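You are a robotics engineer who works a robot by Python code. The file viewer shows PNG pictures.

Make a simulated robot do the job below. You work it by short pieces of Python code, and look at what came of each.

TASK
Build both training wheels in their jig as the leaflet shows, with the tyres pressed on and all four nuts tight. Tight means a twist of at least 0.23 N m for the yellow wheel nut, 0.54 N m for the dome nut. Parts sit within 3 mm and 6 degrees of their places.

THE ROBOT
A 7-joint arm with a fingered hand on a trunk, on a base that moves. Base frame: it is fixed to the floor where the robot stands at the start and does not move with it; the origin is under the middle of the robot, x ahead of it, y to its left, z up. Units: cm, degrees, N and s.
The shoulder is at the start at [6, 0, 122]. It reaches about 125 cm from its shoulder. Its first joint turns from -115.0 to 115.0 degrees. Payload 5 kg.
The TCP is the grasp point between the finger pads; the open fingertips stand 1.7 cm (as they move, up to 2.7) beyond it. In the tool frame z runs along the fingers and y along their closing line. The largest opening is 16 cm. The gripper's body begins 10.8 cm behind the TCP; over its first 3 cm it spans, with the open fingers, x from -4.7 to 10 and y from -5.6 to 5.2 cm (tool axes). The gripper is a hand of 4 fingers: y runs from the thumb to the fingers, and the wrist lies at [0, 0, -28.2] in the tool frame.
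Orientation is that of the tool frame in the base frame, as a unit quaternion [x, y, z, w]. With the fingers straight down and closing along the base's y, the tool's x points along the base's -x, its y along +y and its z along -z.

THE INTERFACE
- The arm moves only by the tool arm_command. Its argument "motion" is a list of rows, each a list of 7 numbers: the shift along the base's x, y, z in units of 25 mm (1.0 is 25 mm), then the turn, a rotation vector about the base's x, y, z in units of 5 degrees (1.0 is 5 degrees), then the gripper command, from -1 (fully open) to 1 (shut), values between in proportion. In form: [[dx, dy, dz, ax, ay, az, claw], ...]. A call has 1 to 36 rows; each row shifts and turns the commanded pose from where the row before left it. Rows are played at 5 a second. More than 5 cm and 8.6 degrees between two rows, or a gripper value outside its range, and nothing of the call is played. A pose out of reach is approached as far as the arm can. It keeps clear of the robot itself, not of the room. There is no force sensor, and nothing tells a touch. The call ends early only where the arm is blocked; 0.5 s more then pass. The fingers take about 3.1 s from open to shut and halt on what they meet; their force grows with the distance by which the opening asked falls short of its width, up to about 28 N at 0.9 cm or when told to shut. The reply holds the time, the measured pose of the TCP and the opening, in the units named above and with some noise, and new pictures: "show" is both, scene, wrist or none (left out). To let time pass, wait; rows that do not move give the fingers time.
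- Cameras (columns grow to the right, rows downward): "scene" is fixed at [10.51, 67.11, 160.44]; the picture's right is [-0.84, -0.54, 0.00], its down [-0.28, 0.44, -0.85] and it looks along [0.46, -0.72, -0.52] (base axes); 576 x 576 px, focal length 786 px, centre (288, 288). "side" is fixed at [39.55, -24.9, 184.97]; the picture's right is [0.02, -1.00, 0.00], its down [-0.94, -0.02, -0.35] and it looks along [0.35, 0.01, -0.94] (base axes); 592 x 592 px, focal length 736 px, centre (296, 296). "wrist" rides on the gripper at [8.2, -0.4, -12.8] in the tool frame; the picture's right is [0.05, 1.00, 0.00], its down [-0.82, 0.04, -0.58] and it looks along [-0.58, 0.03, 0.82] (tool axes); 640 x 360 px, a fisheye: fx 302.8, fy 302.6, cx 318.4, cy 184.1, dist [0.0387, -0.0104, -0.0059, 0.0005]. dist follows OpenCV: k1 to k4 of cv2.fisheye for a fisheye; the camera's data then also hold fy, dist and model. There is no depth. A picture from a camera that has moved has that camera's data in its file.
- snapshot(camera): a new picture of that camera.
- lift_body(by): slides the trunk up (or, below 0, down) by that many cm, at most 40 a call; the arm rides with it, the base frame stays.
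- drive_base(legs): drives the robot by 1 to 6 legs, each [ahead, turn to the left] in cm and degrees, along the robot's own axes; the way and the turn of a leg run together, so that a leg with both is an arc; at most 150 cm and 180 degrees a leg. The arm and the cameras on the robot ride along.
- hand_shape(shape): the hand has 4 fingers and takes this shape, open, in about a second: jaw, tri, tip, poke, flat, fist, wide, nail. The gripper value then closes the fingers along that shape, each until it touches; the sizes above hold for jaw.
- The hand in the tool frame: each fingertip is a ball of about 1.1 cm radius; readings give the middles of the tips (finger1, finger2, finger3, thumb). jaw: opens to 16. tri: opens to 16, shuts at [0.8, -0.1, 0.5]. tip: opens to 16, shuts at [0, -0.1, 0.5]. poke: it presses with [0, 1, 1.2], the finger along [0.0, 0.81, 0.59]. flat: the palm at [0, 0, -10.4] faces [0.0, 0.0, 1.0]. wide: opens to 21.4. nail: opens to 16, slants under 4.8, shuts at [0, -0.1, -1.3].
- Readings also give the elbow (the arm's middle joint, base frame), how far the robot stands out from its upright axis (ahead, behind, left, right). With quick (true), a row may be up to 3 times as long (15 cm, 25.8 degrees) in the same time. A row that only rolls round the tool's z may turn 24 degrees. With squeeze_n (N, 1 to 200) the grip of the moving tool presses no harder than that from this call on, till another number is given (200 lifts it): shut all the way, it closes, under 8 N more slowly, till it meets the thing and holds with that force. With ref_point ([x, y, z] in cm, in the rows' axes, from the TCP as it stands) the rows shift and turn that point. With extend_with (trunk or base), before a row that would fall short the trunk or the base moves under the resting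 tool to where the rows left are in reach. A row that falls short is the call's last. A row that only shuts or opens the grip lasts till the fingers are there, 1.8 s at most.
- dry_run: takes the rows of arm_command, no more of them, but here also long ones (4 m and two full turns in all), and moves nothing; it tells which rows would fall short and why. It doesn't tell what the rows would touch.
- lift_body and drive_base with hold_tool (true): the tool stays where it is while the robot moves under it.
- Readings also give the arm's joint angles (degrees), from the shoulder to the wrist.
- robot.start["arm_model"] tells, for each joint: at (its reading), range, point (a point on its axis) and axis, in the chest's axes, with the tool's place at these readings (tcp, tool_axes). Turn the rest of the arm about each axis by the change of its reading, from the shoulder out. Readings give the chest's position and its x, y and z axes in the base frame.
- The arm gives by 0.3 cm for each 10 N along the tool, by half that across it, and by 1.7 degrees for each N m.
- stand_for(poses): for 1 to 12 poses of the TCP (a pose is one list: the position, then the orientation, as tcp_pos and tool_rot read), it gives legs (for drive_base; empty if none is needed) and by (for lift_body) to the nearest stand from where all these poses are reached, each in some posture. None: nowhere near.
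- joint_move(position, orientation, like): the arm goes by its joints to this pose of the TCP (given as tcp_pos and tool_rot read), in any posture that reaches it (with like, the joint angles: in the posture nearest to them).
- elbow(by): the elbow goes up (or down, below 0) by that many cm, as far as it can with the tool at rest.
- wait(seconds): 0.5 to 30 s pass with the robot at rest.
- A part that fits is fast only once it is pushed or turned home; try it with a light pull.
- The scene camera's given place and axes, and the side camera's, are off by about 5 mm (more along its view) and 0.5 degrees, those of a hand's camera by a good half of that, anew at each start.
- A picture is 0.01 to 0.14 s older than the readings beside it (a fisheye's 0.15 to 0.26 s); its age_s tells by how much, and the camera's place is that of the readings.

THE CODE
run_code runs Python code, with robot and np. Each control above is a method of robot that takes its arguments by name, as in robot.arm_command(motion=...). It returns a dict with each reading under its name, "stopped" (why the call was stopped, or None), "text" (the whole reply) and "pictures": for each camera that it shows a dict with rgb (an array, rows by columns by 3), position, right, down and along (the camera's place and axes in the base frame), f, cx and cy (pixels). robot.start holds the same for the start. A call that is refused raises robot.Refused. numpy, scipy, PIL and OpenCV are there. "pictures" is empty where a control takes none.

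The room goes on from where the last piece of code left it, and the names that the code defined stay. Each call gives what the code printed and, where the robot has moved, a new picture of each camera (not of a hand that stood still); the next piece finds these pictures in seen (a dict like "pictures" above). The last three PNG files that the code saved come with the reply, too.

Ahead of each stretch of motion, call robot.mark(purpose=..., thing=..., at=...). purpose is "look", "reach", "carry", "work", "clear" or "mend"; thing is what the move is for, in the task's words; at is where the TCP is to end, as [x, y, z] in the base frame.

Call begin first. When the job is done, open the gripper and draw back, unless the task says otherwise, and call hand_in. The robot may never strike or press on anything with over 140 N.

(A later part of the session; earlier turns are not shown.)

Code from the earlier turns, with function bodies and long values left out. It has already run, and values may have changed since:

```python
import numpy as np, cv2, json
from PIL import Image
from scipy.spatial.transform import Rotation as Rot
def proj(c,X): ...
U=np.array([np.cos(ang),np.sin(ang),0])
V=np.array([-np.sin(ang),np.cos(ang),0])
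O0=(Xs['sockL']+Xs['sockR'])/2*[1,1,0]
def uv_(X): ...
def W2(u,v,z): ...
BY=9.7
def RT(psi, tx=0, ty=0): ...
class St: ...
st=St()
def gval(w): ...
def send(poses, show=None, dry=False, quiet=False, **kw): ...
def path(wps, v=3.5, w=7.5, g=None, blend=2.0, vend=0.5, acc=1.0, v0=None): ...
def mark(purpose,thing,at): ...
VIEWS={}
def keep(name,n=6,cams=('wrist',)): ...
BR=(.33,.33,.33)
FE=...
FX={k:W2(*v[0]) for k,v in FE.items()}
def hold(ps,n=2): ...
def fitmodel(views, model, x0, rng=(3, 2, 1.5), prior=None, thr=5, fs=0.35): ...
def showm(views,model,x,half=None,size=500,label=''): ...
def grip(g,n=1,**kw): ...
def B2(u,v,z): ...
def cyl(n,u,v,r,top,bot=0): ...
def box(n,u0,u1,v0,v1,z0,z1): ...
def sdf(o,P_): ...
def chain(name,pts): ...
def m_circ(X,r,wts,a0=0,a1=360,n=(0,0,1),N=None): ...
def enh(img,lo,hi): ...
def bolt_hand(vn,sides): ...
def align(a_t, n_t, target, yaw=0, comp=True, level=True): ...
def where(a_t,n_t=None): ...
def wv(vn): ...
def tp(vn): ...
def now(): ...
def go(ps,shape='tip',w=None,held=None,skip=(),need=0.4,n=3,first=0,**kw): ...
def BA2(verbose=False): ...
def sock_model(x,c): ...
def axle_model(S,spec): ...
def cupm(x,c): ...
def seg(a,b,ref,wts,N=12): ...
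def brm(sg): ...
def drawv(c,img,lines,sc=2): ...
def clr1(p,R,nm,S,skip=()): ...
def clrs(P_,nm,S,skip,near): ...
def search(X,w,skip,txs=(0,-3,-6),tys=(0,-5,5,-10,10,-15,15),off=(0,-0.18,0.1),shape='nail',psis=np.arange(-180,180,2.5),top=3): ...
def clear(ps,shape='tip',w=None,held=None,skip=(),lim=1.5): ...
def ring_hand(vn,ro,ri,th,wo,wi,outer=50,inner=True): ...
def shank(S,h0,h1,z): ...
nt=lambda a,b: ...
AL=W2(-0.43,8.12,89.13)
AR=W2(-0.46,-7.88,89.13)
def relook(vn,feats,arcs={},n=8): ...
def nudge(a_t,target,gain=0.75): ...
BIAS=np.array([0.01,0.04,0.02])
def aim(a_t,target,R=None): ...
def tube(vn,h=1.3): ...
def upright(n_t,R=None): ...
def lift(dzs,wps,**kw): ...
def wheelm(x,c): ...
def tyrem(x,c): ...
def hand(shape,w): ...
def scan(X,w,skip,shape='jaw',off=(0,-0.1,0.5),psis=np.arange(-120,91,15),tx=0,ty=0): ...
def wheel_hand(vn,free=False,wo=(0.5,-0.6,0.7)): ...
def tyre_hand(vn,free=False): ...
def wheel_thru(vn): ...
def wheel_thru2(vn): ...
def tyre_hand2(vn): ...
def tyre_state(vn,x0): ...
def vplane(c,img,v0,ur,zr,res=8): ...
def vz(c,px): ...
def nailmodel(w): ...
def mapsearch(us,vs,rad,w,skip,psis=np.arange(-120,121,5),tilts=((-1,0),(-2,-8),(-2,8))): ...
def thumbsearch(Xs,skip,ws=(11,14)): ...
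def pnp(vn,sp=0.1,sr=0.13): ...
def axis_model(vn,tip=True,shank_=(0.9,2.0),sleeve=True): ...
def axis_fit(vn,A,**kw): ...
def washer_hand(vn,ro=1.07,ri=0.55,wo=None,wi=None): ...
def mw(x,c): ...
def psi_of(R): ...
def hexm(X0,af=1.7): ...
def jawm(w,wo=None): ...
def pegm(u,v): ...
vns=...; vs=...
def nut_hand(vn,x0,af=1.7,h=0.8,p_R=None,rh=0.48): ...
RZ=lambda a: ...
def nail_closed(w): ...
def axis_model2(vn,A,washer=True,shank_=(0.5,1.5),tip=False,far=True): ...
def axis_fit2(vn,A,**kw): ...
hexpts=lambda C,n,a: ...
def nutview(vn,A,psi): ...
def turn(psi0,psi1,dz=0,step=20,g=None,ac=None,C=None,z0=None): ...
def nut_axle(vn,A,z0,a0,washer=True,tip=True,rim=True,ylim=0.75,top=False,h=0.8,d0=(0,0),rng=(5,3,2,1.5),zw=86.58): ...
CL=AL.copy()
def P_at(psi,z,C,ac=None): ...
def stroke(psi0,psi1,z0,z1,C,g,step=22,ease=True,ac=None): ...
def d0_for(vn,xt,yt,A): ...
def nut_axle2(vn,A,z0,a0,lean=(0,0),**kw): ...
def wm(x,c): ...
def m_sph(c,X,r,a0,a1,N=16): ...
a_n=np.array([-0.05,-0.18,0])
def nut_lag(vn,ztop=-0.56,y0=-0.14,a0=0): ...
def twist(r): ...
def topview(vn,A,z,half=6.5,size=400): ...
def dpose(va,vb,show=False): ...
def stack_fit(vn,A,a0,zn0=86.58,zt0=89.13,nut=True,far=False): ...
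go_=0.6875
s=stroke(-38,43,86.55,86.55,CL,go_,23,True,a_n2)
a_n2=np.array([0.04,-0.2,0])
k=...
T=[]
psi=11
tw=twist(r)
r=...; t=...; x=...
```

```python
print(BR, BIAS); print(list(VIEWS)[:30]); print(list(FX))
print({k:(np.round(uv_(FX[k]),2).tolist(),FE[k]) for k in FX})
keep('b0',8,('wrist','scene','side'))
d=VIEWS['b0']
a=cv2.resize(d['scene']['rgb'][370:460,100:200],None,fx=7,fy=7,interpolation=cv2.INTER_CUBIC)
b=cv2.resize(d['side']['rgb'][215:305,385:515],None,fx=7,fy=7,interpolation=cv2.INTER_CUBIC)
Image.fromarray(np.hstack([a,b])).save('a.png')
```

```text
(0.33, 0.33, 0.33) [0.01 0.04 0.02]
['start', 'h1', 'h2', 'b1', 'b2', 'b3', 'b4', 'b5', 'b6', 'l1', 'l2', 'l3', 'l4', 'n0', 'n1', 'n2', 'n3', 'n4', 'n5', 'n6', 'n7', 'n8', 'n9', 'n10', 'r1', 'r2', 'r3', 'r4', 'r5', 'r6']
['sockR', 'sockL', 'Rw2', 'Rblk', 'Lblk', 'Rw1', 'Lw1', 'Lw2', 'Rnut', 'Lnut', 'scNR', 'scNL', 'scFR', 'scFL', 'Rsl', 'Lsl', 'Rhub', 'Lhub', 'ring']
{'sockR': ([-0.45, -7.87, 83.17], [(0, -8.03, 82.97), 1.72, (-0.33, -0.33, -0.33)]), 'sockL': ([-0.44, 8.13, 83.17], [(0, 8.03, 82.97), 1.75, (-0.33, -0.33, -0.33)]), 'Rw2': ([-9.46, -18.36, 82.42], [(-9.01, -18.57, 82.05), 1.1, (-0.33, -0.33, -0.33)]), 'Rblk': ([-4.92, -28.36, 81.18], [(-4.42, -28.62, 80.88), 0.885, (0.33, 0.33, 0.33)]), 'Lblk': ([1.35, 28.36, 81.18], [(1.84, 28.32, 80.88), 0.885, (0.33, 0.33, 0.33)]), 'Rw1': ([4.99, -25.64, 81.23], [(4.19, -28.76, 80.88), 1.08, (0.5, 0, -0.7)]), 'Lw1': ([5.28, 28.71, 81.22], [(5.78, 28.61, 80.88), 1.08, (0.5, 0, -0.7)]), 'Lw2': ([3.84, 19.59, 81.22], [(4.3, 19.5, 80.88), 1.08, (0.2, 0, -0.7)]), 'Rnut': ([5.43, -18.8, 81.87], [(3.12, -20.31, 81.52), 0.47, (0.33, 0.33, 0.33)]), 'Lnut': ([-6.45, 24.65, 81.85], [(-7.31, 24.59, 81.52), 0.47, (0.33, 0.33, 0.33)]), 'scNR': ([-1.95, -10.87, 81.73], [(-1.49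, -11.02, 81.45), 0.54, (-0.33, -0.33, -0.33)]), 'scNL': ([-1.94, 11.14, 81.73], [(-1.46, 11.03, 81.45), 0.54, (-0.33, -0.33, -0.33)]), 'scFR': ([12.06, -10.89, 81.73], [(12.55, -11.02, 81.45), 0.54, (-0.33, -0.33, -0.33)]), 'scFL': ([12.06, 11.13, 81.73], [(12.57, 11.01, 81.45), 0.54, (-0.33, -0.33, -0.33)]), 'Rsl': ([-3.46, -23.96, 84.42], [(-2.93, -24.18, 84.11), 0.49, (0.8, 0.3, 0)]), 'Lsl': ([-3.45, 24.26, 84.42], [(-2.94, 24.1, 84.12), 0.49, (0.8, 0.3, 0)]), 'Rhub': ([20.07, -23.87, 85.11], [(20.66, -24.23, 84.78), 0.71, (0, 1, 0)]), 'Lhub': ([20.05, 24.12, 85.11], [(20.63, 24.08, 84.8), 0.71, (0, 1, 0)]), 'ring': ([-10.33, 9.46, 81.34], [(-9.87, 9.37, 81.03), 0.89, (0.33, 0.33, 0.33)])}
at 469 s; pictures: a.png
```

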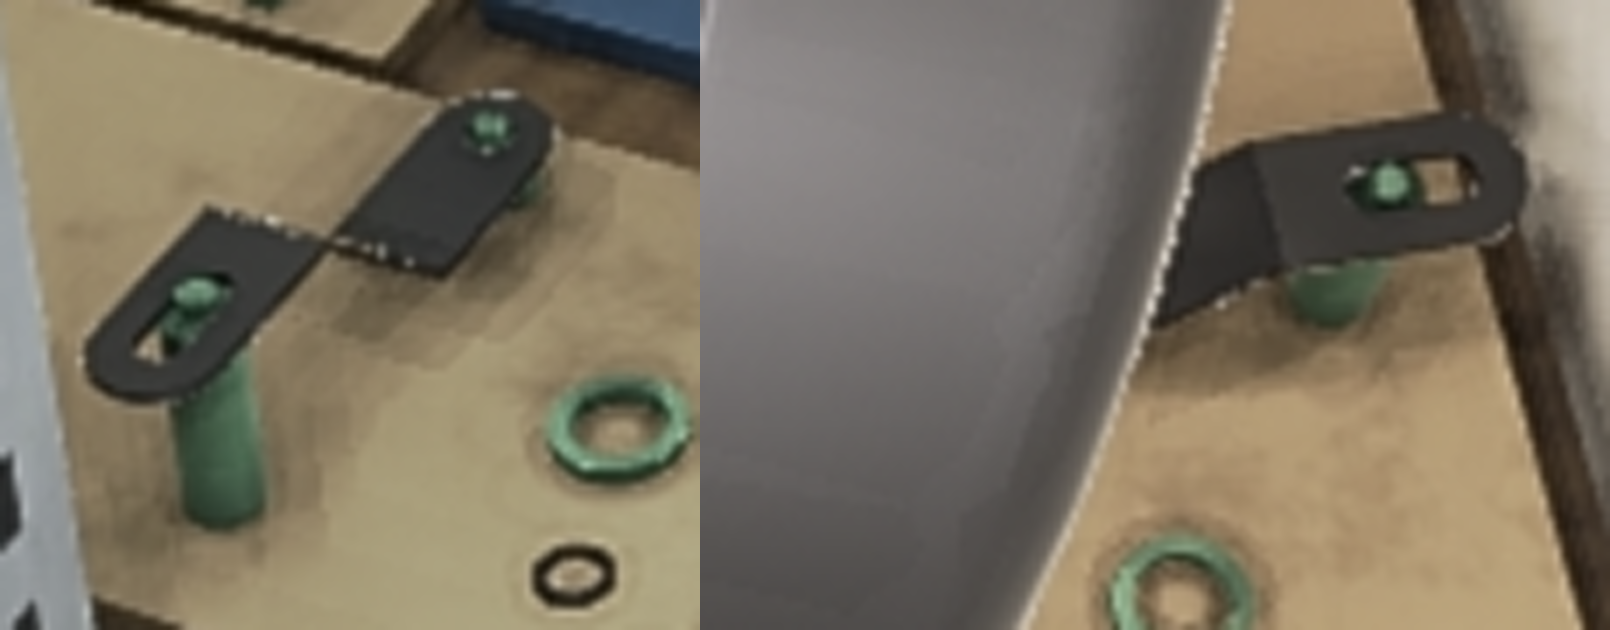

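```python
BS=dict(hw=1.5,th=0.3,s1=4.43,s2=8.51,H=4.05,se=12.77,s0=0.0,rh=0.53,sa=10.7,sb=12.6,rs=0.53)
def br_out(B,N=10,holes=True):
    # list of (name, pts(local), outward normals, plate normals)
    o=[]; al=np.arctan2(B['H'],B['s2']-B['s1']); ns=np.array([-np.sin(al),0,np.cos(al)]); up=np.array([0,0,1.]); f=np.linspace(0,1,N)[:,None]
    def line(nm,a,b,on,pn): a=np.array(a,float);b=np.array(b,float); o.append((nm,a+(b-a)*f,np.tile(on,(N,1)).astype(float),np.tile(pn,(N,1))))
    def arc(nm,c,r,a0,a1,sg,M):
        t=np.radians(np.linspace(a0,a1,M)); d=np.stack([np.cos(t),np.sin(t),0*t],1); o.append((nm,np.array(c)+r*d,sg*d,np.tile(up,(M,1))))
    k=B['H']/(B['s2']-B['s1'])
    for s in (1,-1):
        line('lo',(B['s0'],s*B['hw'],0),(B['s1']-.2,s*B['hw'],0),(0,s,0),up)
        line('mid',(B['s1']+.2,s*B['hw'],.2*k),(B['s2']-.2,s*B['hw'],B['H']-.2*k),(0,s,0),ns)
        line('hi',(B['s2']+.2,s*B['hw'],B['H']),(B['se'],s*B['hw'],B['H']),(0,s,0),up)
        if holes: line('slot',(B['sa'],s*B['rs'],B['H']),(B['sb'],s*B['rs'],B['H']),(0,-s,0),up)
    arc('loend',(B['s0'],0,0),B['hw'],95,265,1,16); arc('hiend',(B['se'],0,B['H']),B['hw'],-85,85,1,16)
    if holes:
        arc('hole',(0,0,0),B['rh'],0,345,-1,24); arc('slota',(B['sa'],0,B['H']),B['rs'],95,265,-1,8); arc('slotb',(B['sb'],0,B['H']),B['rs'],-85,85,-1,8)
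    return o
def br_model(c,O,M,B,names=None,wts=(0.33,0.5,0.17),masks=None):
    out=[]
    for i,(nm,P_,on,pn) in enumerate(br_out(B)):
        if names is not None and nm not in names: continue
        Pw=O+P_@M.T; onw=on@M.T; pnw=pn@M.T; d=c['pos']-Pw; d/=np.linalg.norm(d,axis=1,keepdims=True)
        sgn=-np.tanh(30*np.sum(onw*d,1))*np.tanh(30*np.sum(pnw*d,1)); Q=Pw+pnw*sgn[:,None]*B['th']/2
        k=slice(None) if masks is None else masks[i]
        if masks is not None and not k.any(): continue
        out.append((Q[k],np.cross(onw,pnw)[k],(Q-0.3*onw)[k],wts))
    return out
def br_M(yaw,pitch=0,roll=0): # yaw in the bench frame of the long axis; pitch>0: high end up
    return (Rot.from_euler('z',yaw+BY,degrees=True)*Rot.from_euler('yx',[-pitch,roll],degrees=True)).as_matrix()
def occl(vn,Pw,shape,w,marg=0.15):
    p,R=tp(vn); c=wv(vn)[0]; nm,S=hand(shape,w); k=np.array([n not in('cam','palm','wrist','back') for n in nm]); C=p+R.apply(S[k,:3]); r=S[k,3]
    d=Pw-c['pos']; L=np.linalg.norm(d,axis=1); d=d/L[:,None]; t=(C-c['pos'])@d.T
    dist=np.sqrt(np.maximum(np.sum((C-c['pos'])**2,1)[:,None]-t**2,0))
    q=proj(c,Pw)
    return ((dist<r[:,None]+marg)&(t<L[None]+2)).any(0)|(q[:,0]<6)|(q[:,0]>633)|(q[:,1]<5)|(q[:,1]>354)
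print(BY, np.degrees(np.arctan2(U[1],U[0])))
OL=W2(9.26,17.95,82.45); T=[]
for vn in ['Ln5','Ln6','Ln7','Ln9','Ln10_1','Ln12','Ln13','Ln17']:
    c,im=wv(vn); T+=showm([(c,im)],lambda x,c:br_model(c,OL,br_M(90),BS),None,size=400,label=vn)
Image.fromarray(np.vstack([np.hstack(T[:4]),np.hstack(T[4:])])).save('a.png')
T=[]
for sg in (1,-1):
  sc=[]
  for vn in VIEWS:
    if 'wrist' not in VIEWS[vn] or 'shape' not in VIEWS[vn].get('r',{}): continue
    c,im=wv(vn); Pw=np.vstack([a[0] for a in br_model(c,W2(9.26,0.125+sg*17.83,82.45),br_M(90*sg),BS)])
    try: oc=occl(vn,Pw,VIEWS[vn]['r']['shape'],VIEWS[vn]['r']['width'])
    except Exception as e: continue
    sc.append((round(np.linalg.norm(Pw.mean(0)-c['pos']),1),round(1-oc.mean(),2),vn))
  print(sg,sorted([s for s in sc if s[1]>0.75])[:14])
```

```text
9.7 9.7
1 [(np.float64(16.5), np.float64(0.78), 'x2'), (np.float64(16.5), np.float64(0.8), 'x3'), (np.float64(16.6), np.float64(0.85), 'x1'), (np.float64(17.7), np.float64(0.86), 'x4'), (np.float64(24.3), np.float64(0.88), 'l1'), (np.float64(27.3), np.float64(0.77), 'x8'), (np.float64(27.9), np.float64(1.0), 'z9'), (np.float64(29.0), np.float64(0.9), 'y1'), (np.float64(30.9), np.float64(0.79), 'Ln13'), (np.float64(31.1), np.float64(0.81), 'Ln14'), (np.float64(31.4), np.float64(0.8), 'Ln7'), (np.float64(31.9), np.float64(0.88), 'z2'), (np.float64(31.9), np.float64(0.92), 'n9'), (np.float64(32.1), np.float64(1.0), 'n0')]
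-1 [(np.float64(11.1), np.float64(0.94), 'a3'), (np.float64(11.3), np.float64(0.98), 'a2'), (np.float64(13.7), np.float64(1.0), 'a4'), (np.float64(14.2), np.float64(1.0), 'a1'), (np.float64(14.4), np.float64(0.97), 'v2'), (np.float64(15.2), np.float64(1.0), 'v1'), (np.float64(15.5), np.float64(0.76), 'v6'), (np.float64(15.9), np.float64(0.82), 'v5'), (np.float64(17.1), np.float64(0.88), 'v8'), (np.float64(20.3), np.float64(0.89), 'b2'), (np.float64(20.3), np.float64(0.89), 'b3'), (np.float64(21.7), np.float64(0.78), 's2'), (np.float64(24.2), np.float64(0.8), 'a13'), (np.float64(24.4), np.float64(0.89), 'b1')]
at 469 s; pictures: a.png
```

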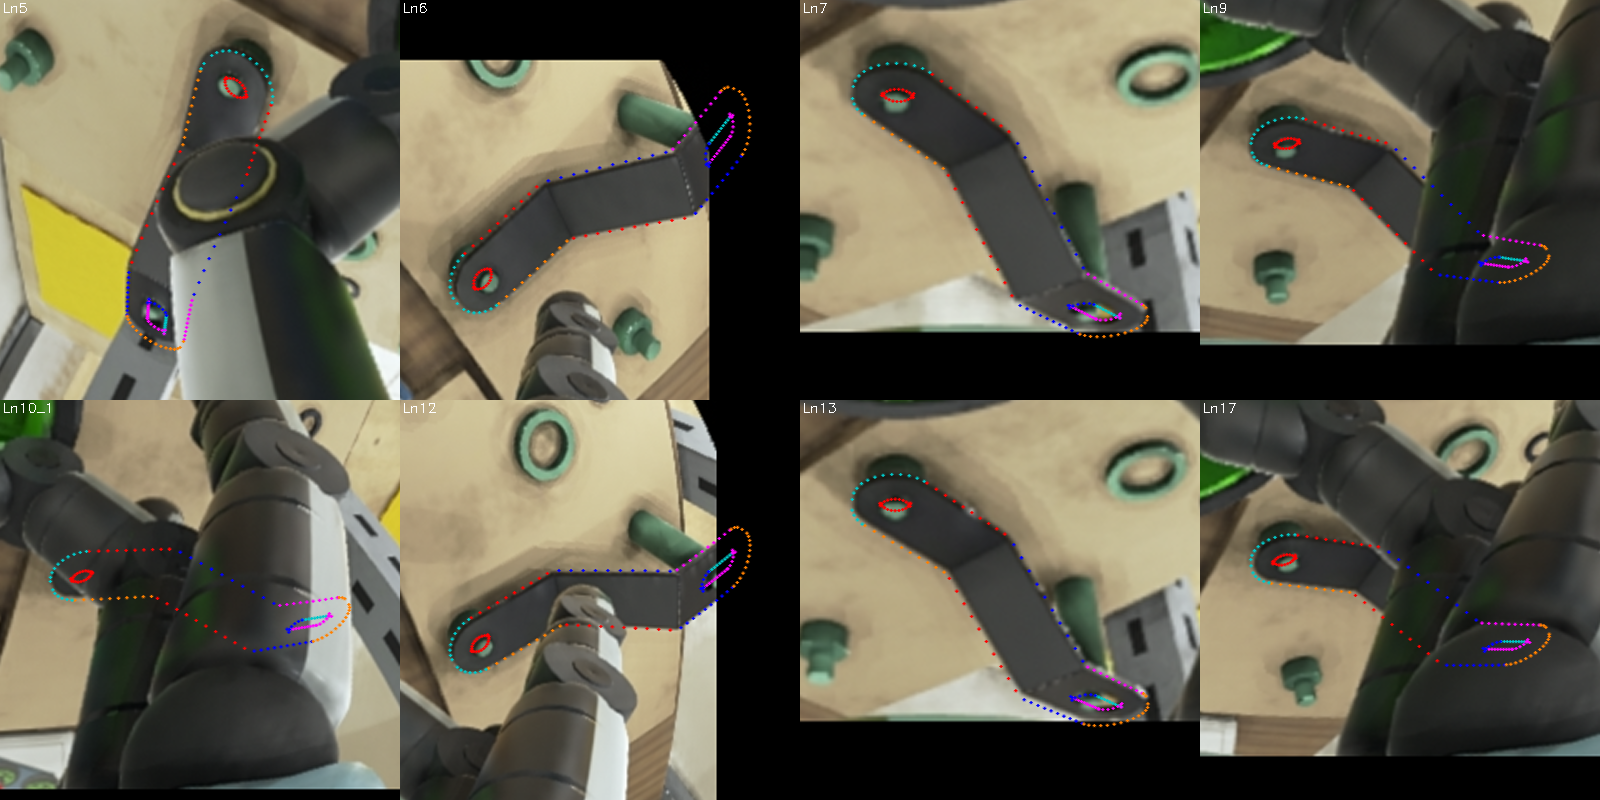

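```python
keys=['hw','th','s1','s2','H','se','s0']
def br_masks(vn,O,M,B,marg=0.15):
    c=wv(vn)[0]; r_=VIEWS[vn]['r']; return [~occl(vn,a[0],r_['shape'],r_['width'],marg) for a in br_model(c,O,M,B)]
res={}
for sg,vns in ((-1,['a3','a4','a1','v2','v1','v8','b2','a13','b1']),(1,['x1','x4','l1','z9','y1','Ln13','Ln6','n0'])):
    O0=W2(9.26,0.125+sg*17.83,82.45); vs=[wv(v) for v in vns]; mk={id(c):br_masks(v,O0,br_M(90*sg),BS) for v,(c,_) in zip(vns,vs)}
    def m(x,c):
        B=dict(BS); B.update(dict(zip(keys[:6],x[6:])))
        return br_model(c,O0+x[0]*U+x[1]*V+[0,0,x[2]],br_M(90*sg+x[3],x[4],x[5]),B,('lo','mid','hi','loend','hiend'),masks=mk[id(c)])
    x=fitmodel(vs,m,[0]*6+[BS[k] for k in keys[:6]],prior=[.3,.3,.3,1,0.05,0.5,.1,.1,.3,.3,.3,.3],thr=4); res[sg]=x
    T=showm(vs,m,x,size=400)[:4]
    Image.fromarray(np.hstack(T)).save('a.png' if sg>0 else 'b.png')
c,im=wv('a3'); Image.fromarray(cv2.resize(enh(im) if False else im,None,fx=2.5,fy=2.5,interpolation=cv2.INTER_CUBIC)).save('c.png')
```

```text
fit n 541 mad 0.33 inl 0.71 x [0.02, 0.058, -0.16, 0.212, -0.055, 0.082, 1.509, 0.093, 4.494, 8.677, 4.039, 12.799] sd [0.005, 0.009, 0.013, 0.066, 0.186, 0.141, 0.006, 0.027, 0.03, 0.028, 0.036, 0.016]
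fit n 24 mad 0.46 inl 0.62 x [0.004, -0.138, -0.018, 1.667, 0.0, -0.005, 1.553, 0.315, 4.418, 8.509, 4.065, 12.786] sd [0.114, 0.103, 0.388, 0.745, 0.067, 0.667, 0.09, 0.136, 0.401, 0.4, 0.397, 0.196]
Traceback (most recent call last):
  File "code212", line 11, in <module>
    T=showm(vs,m,x,size=400)[:4]
      ~~~~~^^^^^^^^^^^^^^^^^
  File "code14", line 53, in showm
    pts=[proj(c,m[0]) for m in model(x,c)]; al=np.vstack(pts); cen=(al.min(0)+al.max(0))/2
                                               ~~~~~~~~~^^^^^
ValueError: need at least one array to concatenate
at 469 s; pictures: b.png
```

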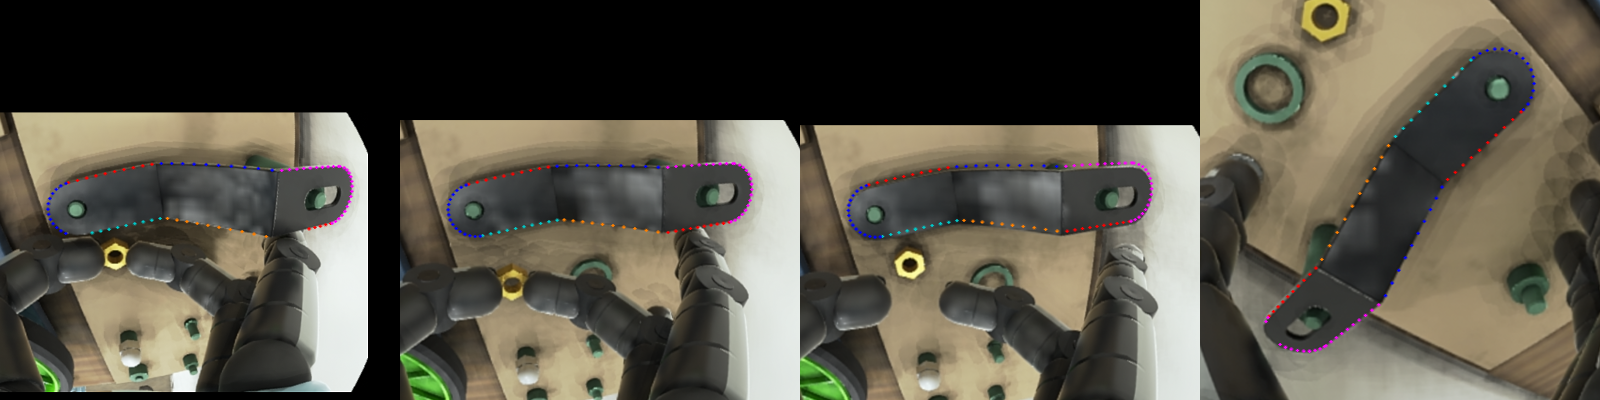

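```python
for v,(c,im) in zip(vns,vs):
    print(v,[int(k.sum()) for k in mk[id(c)]], uv_(c['pos']), psi_of(tp(v)[1]))
Image.fromarray(np.vstack([np.hstack([VIEWS[v]['wrist']['rgb'] for v in ('x1','x4')]),np.hstack([VIEWS[v]['wrist']['rgb'] for v in ('l1','z9')])])).save('a.png')
```

```text
x1 [0, 0, 0, 0, 0, 0, 0, 0, 0, 0, 0, 0, 0] [-23.76  25.69  92.54] 12.44324936909274
x4 [0, 0, 0, 0, 0, 0, 0, 0, 0, 0, 0, 0, 0] [-24.39  25.63  93.71] 12.347763832097826
l1 [0, 0, 0, 0, 0, 0, 0, 0, 0, 0, 0, 0, 0] [-22.96  19.51 104.15] 30.133755609967466
z9 [10, 10, 10, 10, 10, 10, 10, 10, 16, 16, 24, 8, 8] [-12.91   1.85 100.64] -227.31909029644564
y1 [0, 0, 0, 0, 0, 0, 0, 0, 0, 0, 0, 0, 0] [-34.76  23.81  98.4 ] 0.45892648479002673
Ln13 [0, 0, 0, 0, 0, 0, 0, 0, 0, 0, 0, 0, 0] [-24.75   2.02  99.44] 43.443060472419745
Ln6 [0, 0, 0, 0, 0, 0, 0, 0, 0, 0, 0, 0, 0] [-24.29  14.33  99.92] -51.847365990732335
n0 [0, 0, 0, 0, 0, 0, 0, 0, 0, 0, 0, 0, 0] [-22.6    6.56 107.85] 44.99578569129022
at 469 s; pictures: a.png
```

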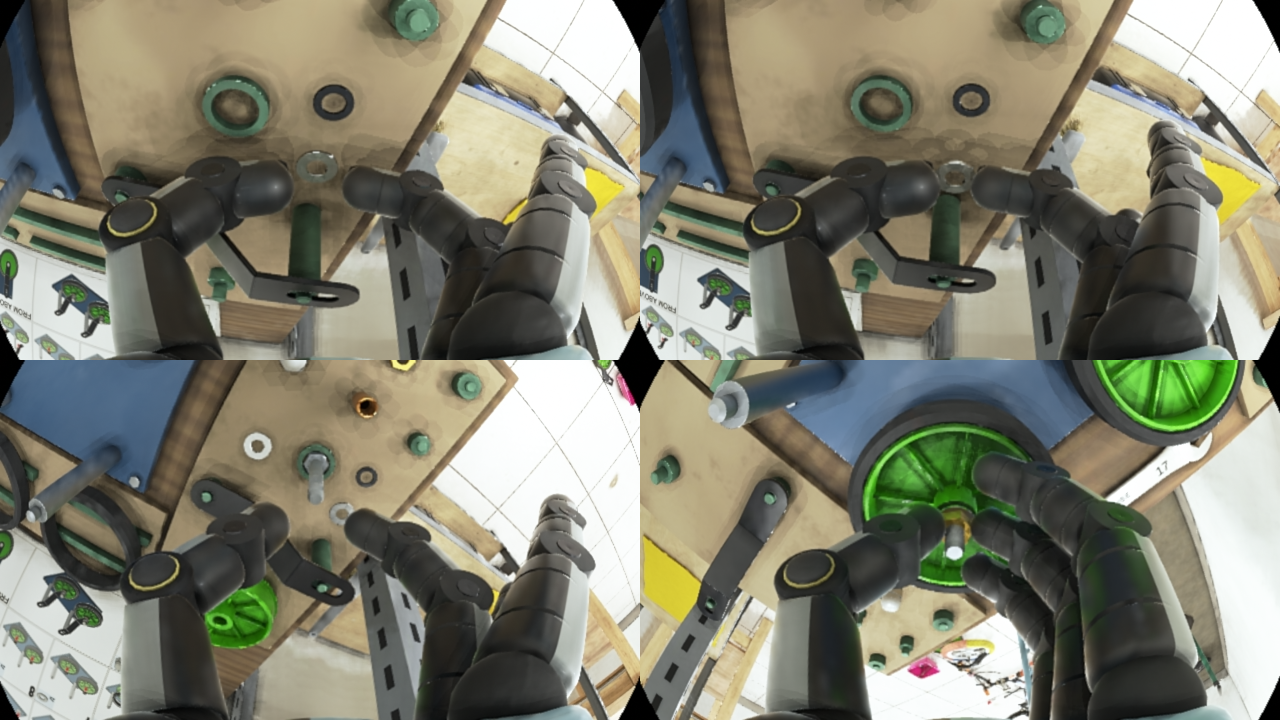

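```python
O0=O0-18.52*U-0.25*V-np.array([0,0,164.9]); print(O0, uv_(AL), uv_(AR), uv_(FX['sockL']), uv_(FX['ring']))
assert abs(uv_(AL)[0]+0.43)<0.02 and abs(uv_(AL)[1]-8.12)<0.02
O0_BAK=O0.copy()
def fit_tray_br(sg,vns,free=True):
    Ob=W2(9.26,0.125+sg*17.83,82.35); vs=[wv(v) for v in vns]; mk={id(c):br_masks(v,Ob,br_M(90*sg),BS) for v,(c,_) in zip(vns,vs)}
    def m(x,c):
        B=dict(BS); B.update(dict(zip(keys[:6],x[6:])))
        return br_model(c,Ob+x[0]*U+x[1]*V+[0,0,x[2]],br_M(90*sg+x[3],x[4],x[5]),B,('lo','mid','hi','loend','hiend'),masks=mk[id(c)])
    x=fitmodel(vs,m,[0]*6+[BS[k] for k in keys[:6]],prior=[.3,.3,.3,1,0.05,0.5]+([.1,.1,.3,.3,.3,.3] if free else [.001]*6),thr=4)
    return x,showm(vs,m,x,size=400)
x,Ts=fit_tray_br(1,['x1','x4','l1','z9','y1','Ln13','Ln6','n0'])
Image.fromarray(np.vstack([np.hstack(Ts[:4]),np.hstack(Ts[4:])])).save('a.png')
im=VIEWS['x1']['wrist']['rgb']; im2=VIEWS['a3']['wrist']['rgb']
Image.fromarray(np.vstack([cv2.resize(im[200:330,190:390],None,fx=7,fy=7,interpolation=cv2.INTER_CUBIC)])).save('b.png')
Image.fromarray(cv2.resize(im2[40:200,200:640],None,fx=3.5,fy=3.5,interpolation=cv2.INTER_CUBIC)).save('c.png')
```

```text
[ 71.41 -24.32   0.  ] [-0.43  8.12 89.13] [-0.46 -7.88 89.13] [-0.44  8.13 83.17] [-10.33   9.46  81.34]
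fit n 518 mad 0.30 inl 0.79 x [0.001, -0.041, 0.033, 0.022, -0.02, 0.333, 1.461, 0.276, 4.466, 8.591, 4.011, 12.743] sd [0.011, 0.014, 0.012, 0.158, 0.072, 0.403, 0.007, 0.022, 0.03, 0.02, 0.02, 0.022]
at 469 s; pictures: a.png, b.png, c.png
```

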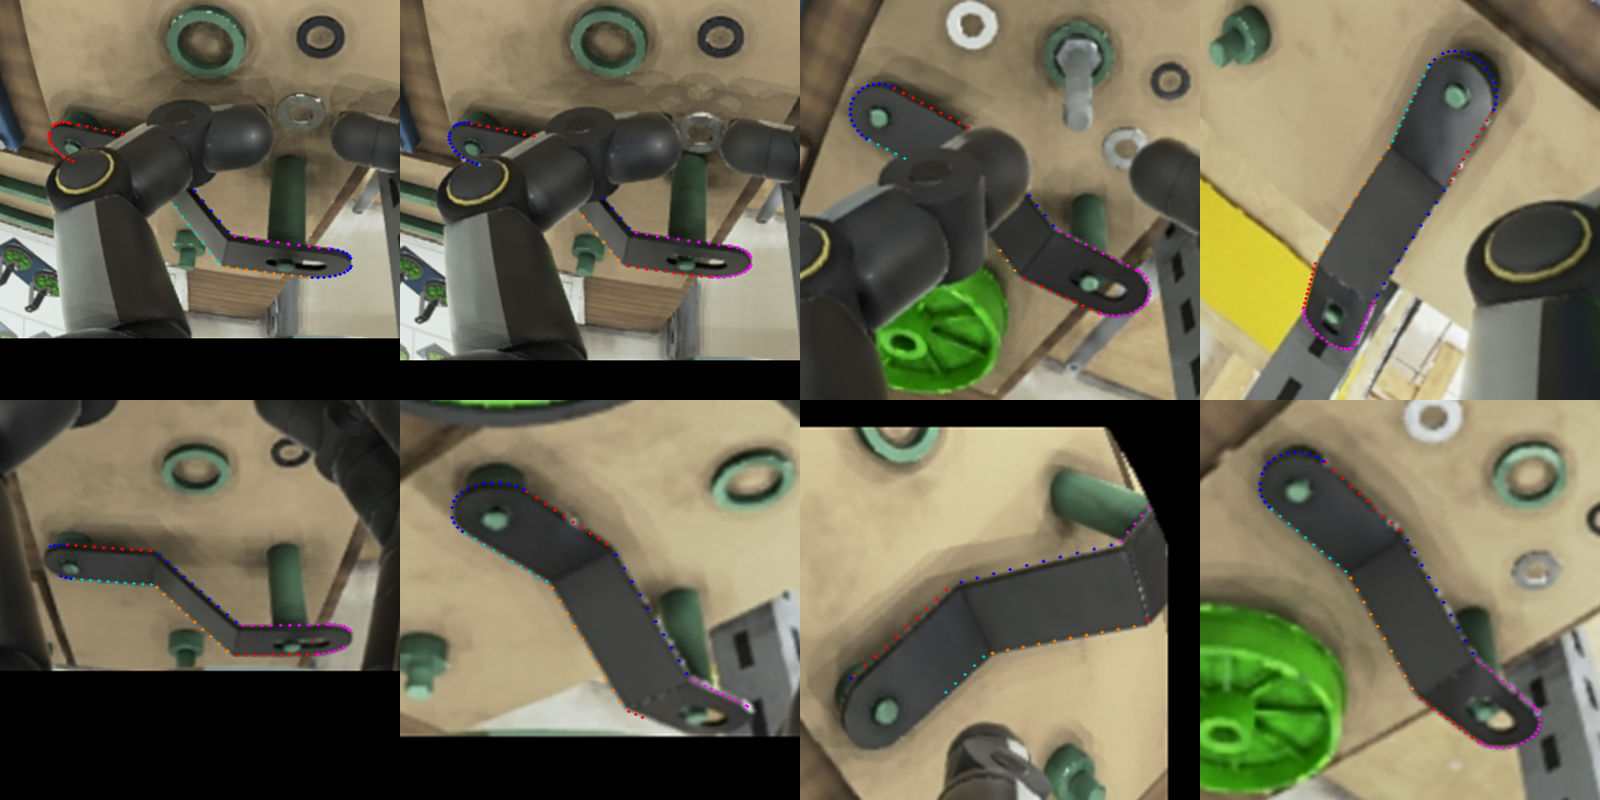

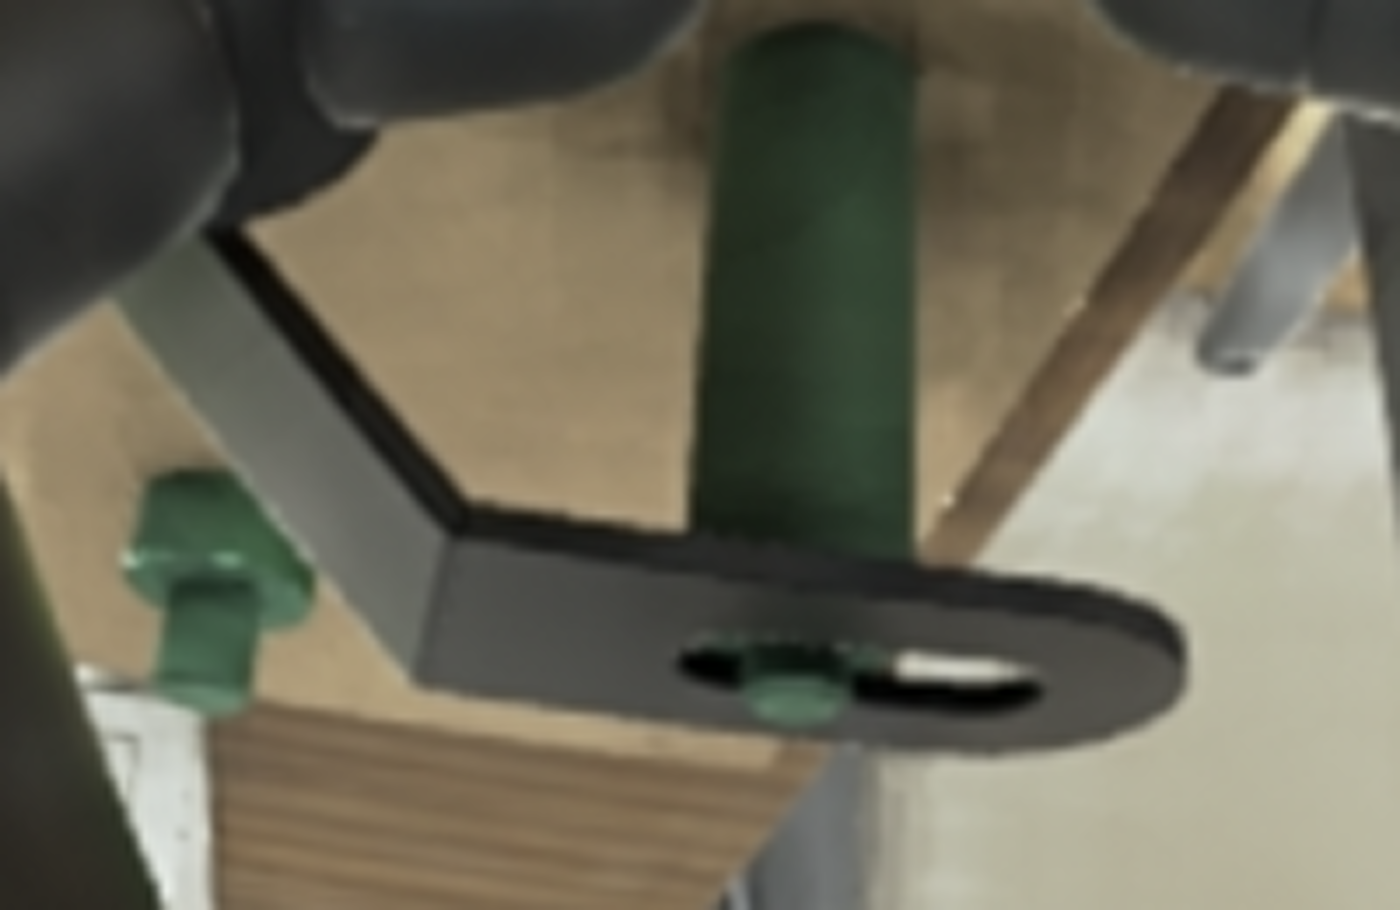

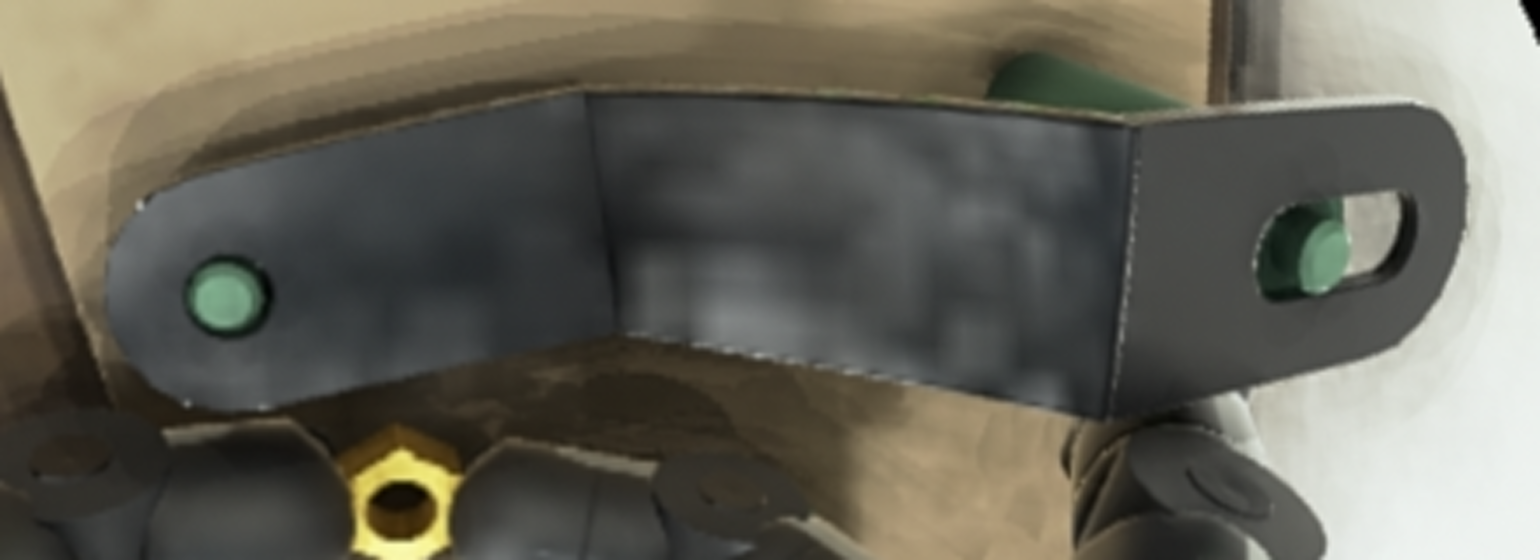

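```python
BS.update(hw=1.49,th=0.29,s1=4.48,s2=8.58,H=4.02,se=12.77,sa=10.9,sb=12.7,rh=0.55,rs=0.55)
SG=6.3; GL=np.array([SG,0,(SG-BS['s1'])*BS['H']/(BS['s2']-BS['s1'])])
ObL,MbL=W2(9.26,17.915,82.38),br_M(90)
ObR,MbR=W2(9.28,-17.65,82.33),br_M(-89.8)
a_b=np.array([0.1,-0.1,0.5])
pg=aim(a_b,ObL+MbL@GL,RT(90)); print(uv_(pg))
p_up=st.p+[0,0,4.8]
mark('reach','left bracket',pg)
ps=[(st.p+[0,0,dz],st.R,st.g) for dz in (0.7,2.2,3.9,4.8)]
print(clear(ps,'nail',2.5,None,('nutL','axleL','hubL'))[:4])
sv=(st.p,st.R,st.g); st.p=p_up; st.g=-1
pth=path([(W2(1.5,15,92),RT(35)),(W2(8.0,23.0,90.5),RT(85)),(pg+[0,0,3.2],RT(90))],v=2.6,w=7.5)
n=len(pth); pth=[(p,R,gval(max(4.8,16-1.05*(i+1)))) for i,(p,R,g) in enumerate(pth)]
print(n,clear(pth,'tip')[:6]); 
st.p=pth[-1][0];st.R=RT(90); print(clear([(pg,RT(90),gval(4.8))],'tip',4.8)[:8])
st.p,st.R,st.g=sv
print(send(ps+pth,dry=True))
```

```text
[ 9.14 24.28 84.64]
[((0.73, 'f2', 0), 'asmL')]
13 [((1.41, 'thumb', 12), 'brM6L'), ((1.47, 'thumb', 12), 'brM7L')]
[((0.79, 'thumb', 0), 'brM3L'), ((0.8, 'thumb', 0), 'brM4L'), ((0.81, 'idle', 0), 'domeL'), ((0.84, 'thumb', 0), 'brM2L'), ((0.88, 'thumb', 0), 'brM5L'), ((1.07, 'thumb', 0), 'brM1L'), ((1.07, 'thumb', 0), 'brM6L'), ((1.36, 'thumb', 0), 'brM7L')]
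every row is in reach
fingertips at the last pose, as now bent (base frame): [[64.7, -4.0, 89.4], [74.2, 0.7, 89.1], [63.7, 2.0, 89.3], [78.9, 1.6, 89.1]]
at 469 s; pictures: scene, wrist, side
```

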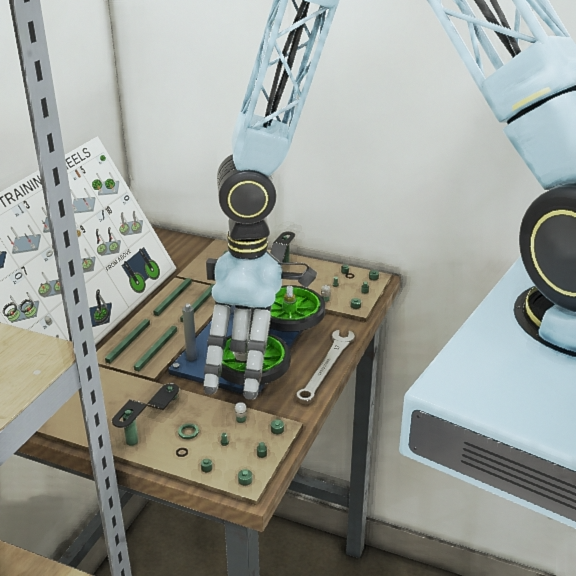

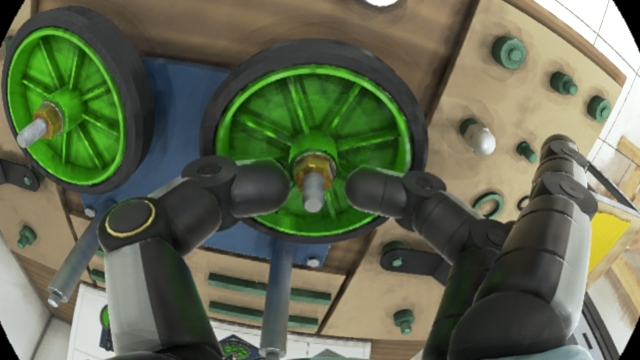

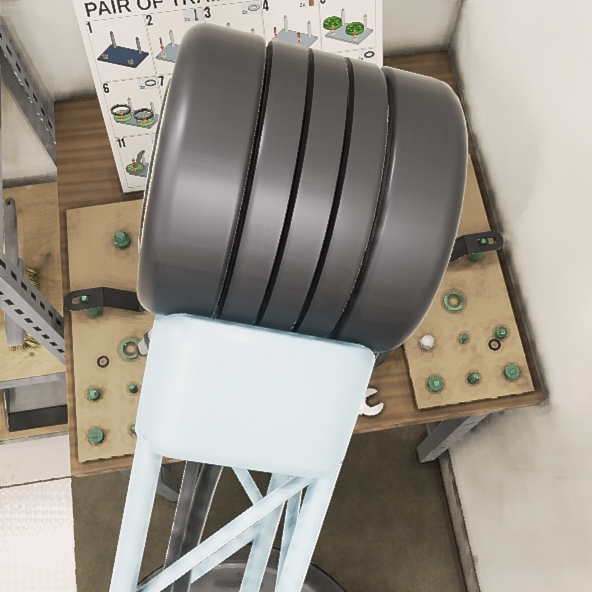

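```python
mark('reach','left bracket',pg)
r=send(ps)
r=robot.hand_shape(shape='tip'); st.last=r; st.g=-1
r=send(hold(pth,3),show='wrist')
keep('br1',6)
def br_fit(vn,Ob,Mb,names=('lo','mid','hi','loend','hiend'),prior=(.3,.3,.15,1.5,.3,.3),rng=(5,3,2,1.5),marg=0.15,thr=4):
    c,im=wv(vn); mk=br_masks(vn,Ob,Mb,BS,marg); G=Ob+Mb@GL
    def pose(x):
        M2=Mb@Rot.from_euler('zyx',[x[3],-x[4],x[5]],degrees=True).as_matrix(); return G+x[0]*U+x[1]*V+[0,0,x[2]]-M2@GL,M2
    m=lambda x,c:br_model(c,*pose(x),BS,names,masks=mk)
    x=fitmodel([(c,im)],m,[0]*6,prior=prior,rng=rng,thr=thr)
    return pose(x),showm([(c,im)],m,x,size=900)[0]
(O1,M1),t=br_fit('br1',ObL,MbL); Image.fromarray(t).save('a.png')
p,R=tp('br1'); print('grip point in tool',R.inv().apply(O1+M1@GL-p), 'axis in tool',R.inv().apply(M1[:,0]), st.last['fingertips'])
```

```text
t 470.2 stop None bench [-0.58  8.16 91.44] err [-0.13 -0.19  0.09] rerr [0.   0.   0.17] w 2.53 q [25.8, 35.4, 26.7, 129.5, -41.1, 23.4, -76.7] elbow [-20.8    2.34 160.4 ]
t 474.4 stop None bench [ 9.25 24.42 87.96] err [0.08 0.16 0.12] rerr [ 0.1  -0.12  0.36] w 4.82 q [18.9, 50.5, 42.9, 117.0, -59.7, 37.5, -125.7] elbow [-11.18   2.04 151.38]
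fit n 75 mad 0.26 inl 0.88 x [0.096, -0.097, 0.264, -0.067, -2.863, -0.105] sd [0.006, 0.038, 0.065, 0.134, 0.837, 0.305]
grip point in tool [ 0.31 -0.1   3.53] axis in tool [-1.   -0.01  0.05] [[2.97, 12.49, -1.45], [-0.03, 3.45, 0.51], [-3.05, 12.3, -1.24], [-0.01, -3.69, 0.38]]
at 474 s; pictures: scene, wrist, side, a.png
```

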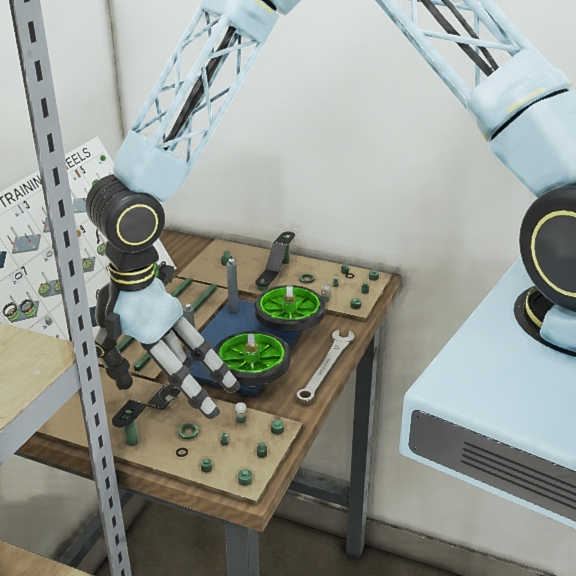

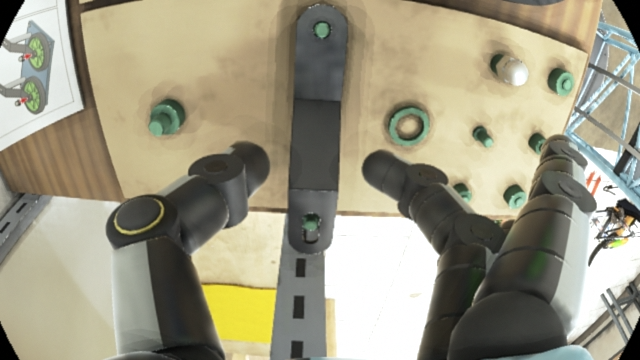

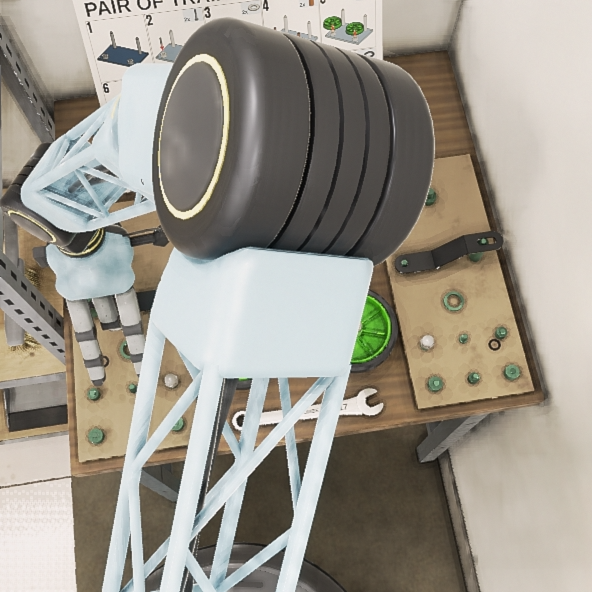

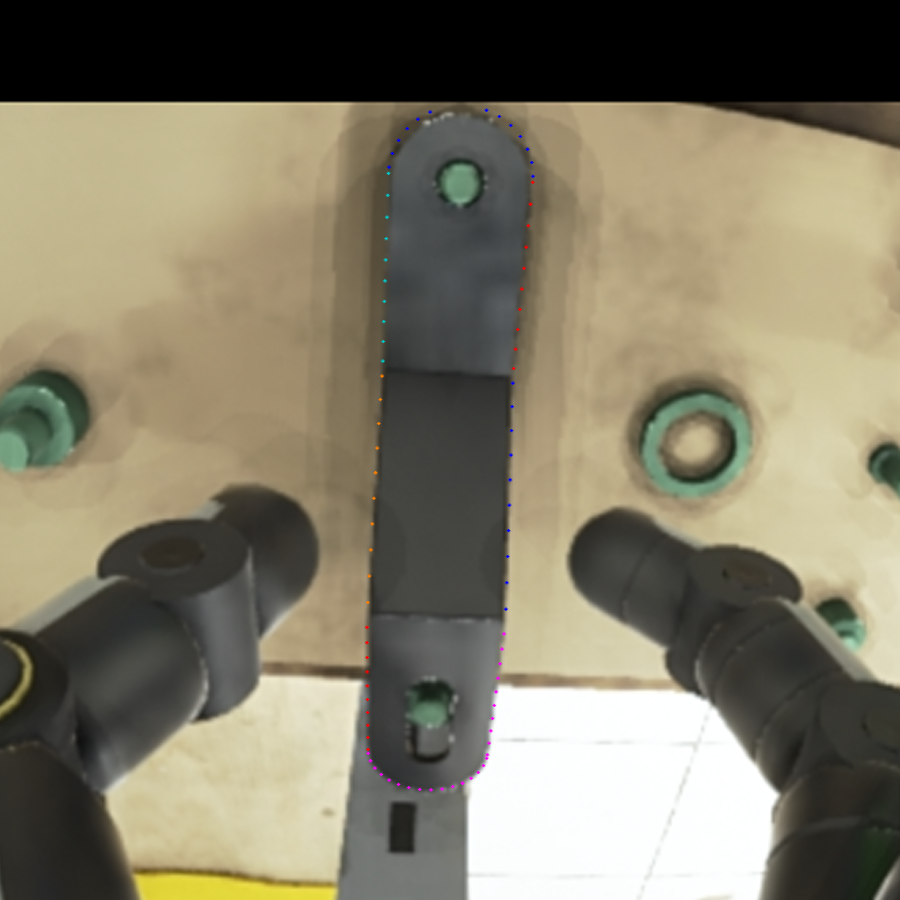

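```python
(O1,M1),t=br_fit('br1',ObL,MbL,prior=(.3,.3,.02,1.5,.01,.01))
p,R=tp('br1'); gt=R.inv().apply(O1+M1@GL-p); print('grip point in tool',gt)
pg2=st.p+R.apply(gt-a_b); pg2[2]=84.62; print(uv_(pg2))
s=path([(pg2,st.R)],v=1.5)
r=send(hold(s,1))
r=grip(gval(1.9),4,squeeze_n=16); keep('br2',6,('wrist','scene')); print(r['fingertips'])
(O2,M2),t=br_fit('br2',ObL,MbL,prior=(.3,.3,.05,1.5,.1,.1)); Image.fromarray(t).save('a.png')
p,R=tp('br2'); print('grip point in tool',R.inv().apply(O2+M2@GL-p))
```

```text
fit n 77 mad 0.26 inl 0.83 x [0.101, -0.208, 0.077, 0.02, -0.0, -0.0] sd [0.005, 0.024, 0.025, 0.076, 0.013, 0.013]
grip point in tool [ 0.42 -0.1   3.72]
[ 9.16 23.96 84.62]
t 475.4 stop None bench [ 9.12 23.85 84.7 ] err [-0.02 -0.11  0.08] rerr [-0.24 -0.1   0.37] w 4.82 q [17.0, 53.1, 39.8, 116.4, -62.8, 35.2, -123.6] elbow [ -9.52   2.47 149.37]
t 477.3 stop None bench [ 9.14 24.16 84.67] err [-0.05  0.19  0.05] rerr [ 0.05 -0.2   0.24] w 2.78 q [17.0, 53.0, 39.7, 116.4, -62.8, 35.1, -123.5] elbow [ -9.66   2.8  149.43]
[[3.02, 10.11, 0.24], [0.03, 2.19, 0.64], [-3.0, 10.34, 0.11], [-0.01, -2.59, 0.4]]
fit n 68 mad 0.21 inl 0.93 x [-0.043, 0.01, 0.105, 1.375, -1.689, 1.099] sd [0.005, 0.02, 0.043, 0.126, 0.491, 0.328]
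grip point in tool [-0.07 -0.08  0.4 ]
at 477 s; pictures: scene, wrist, side, a.png
```

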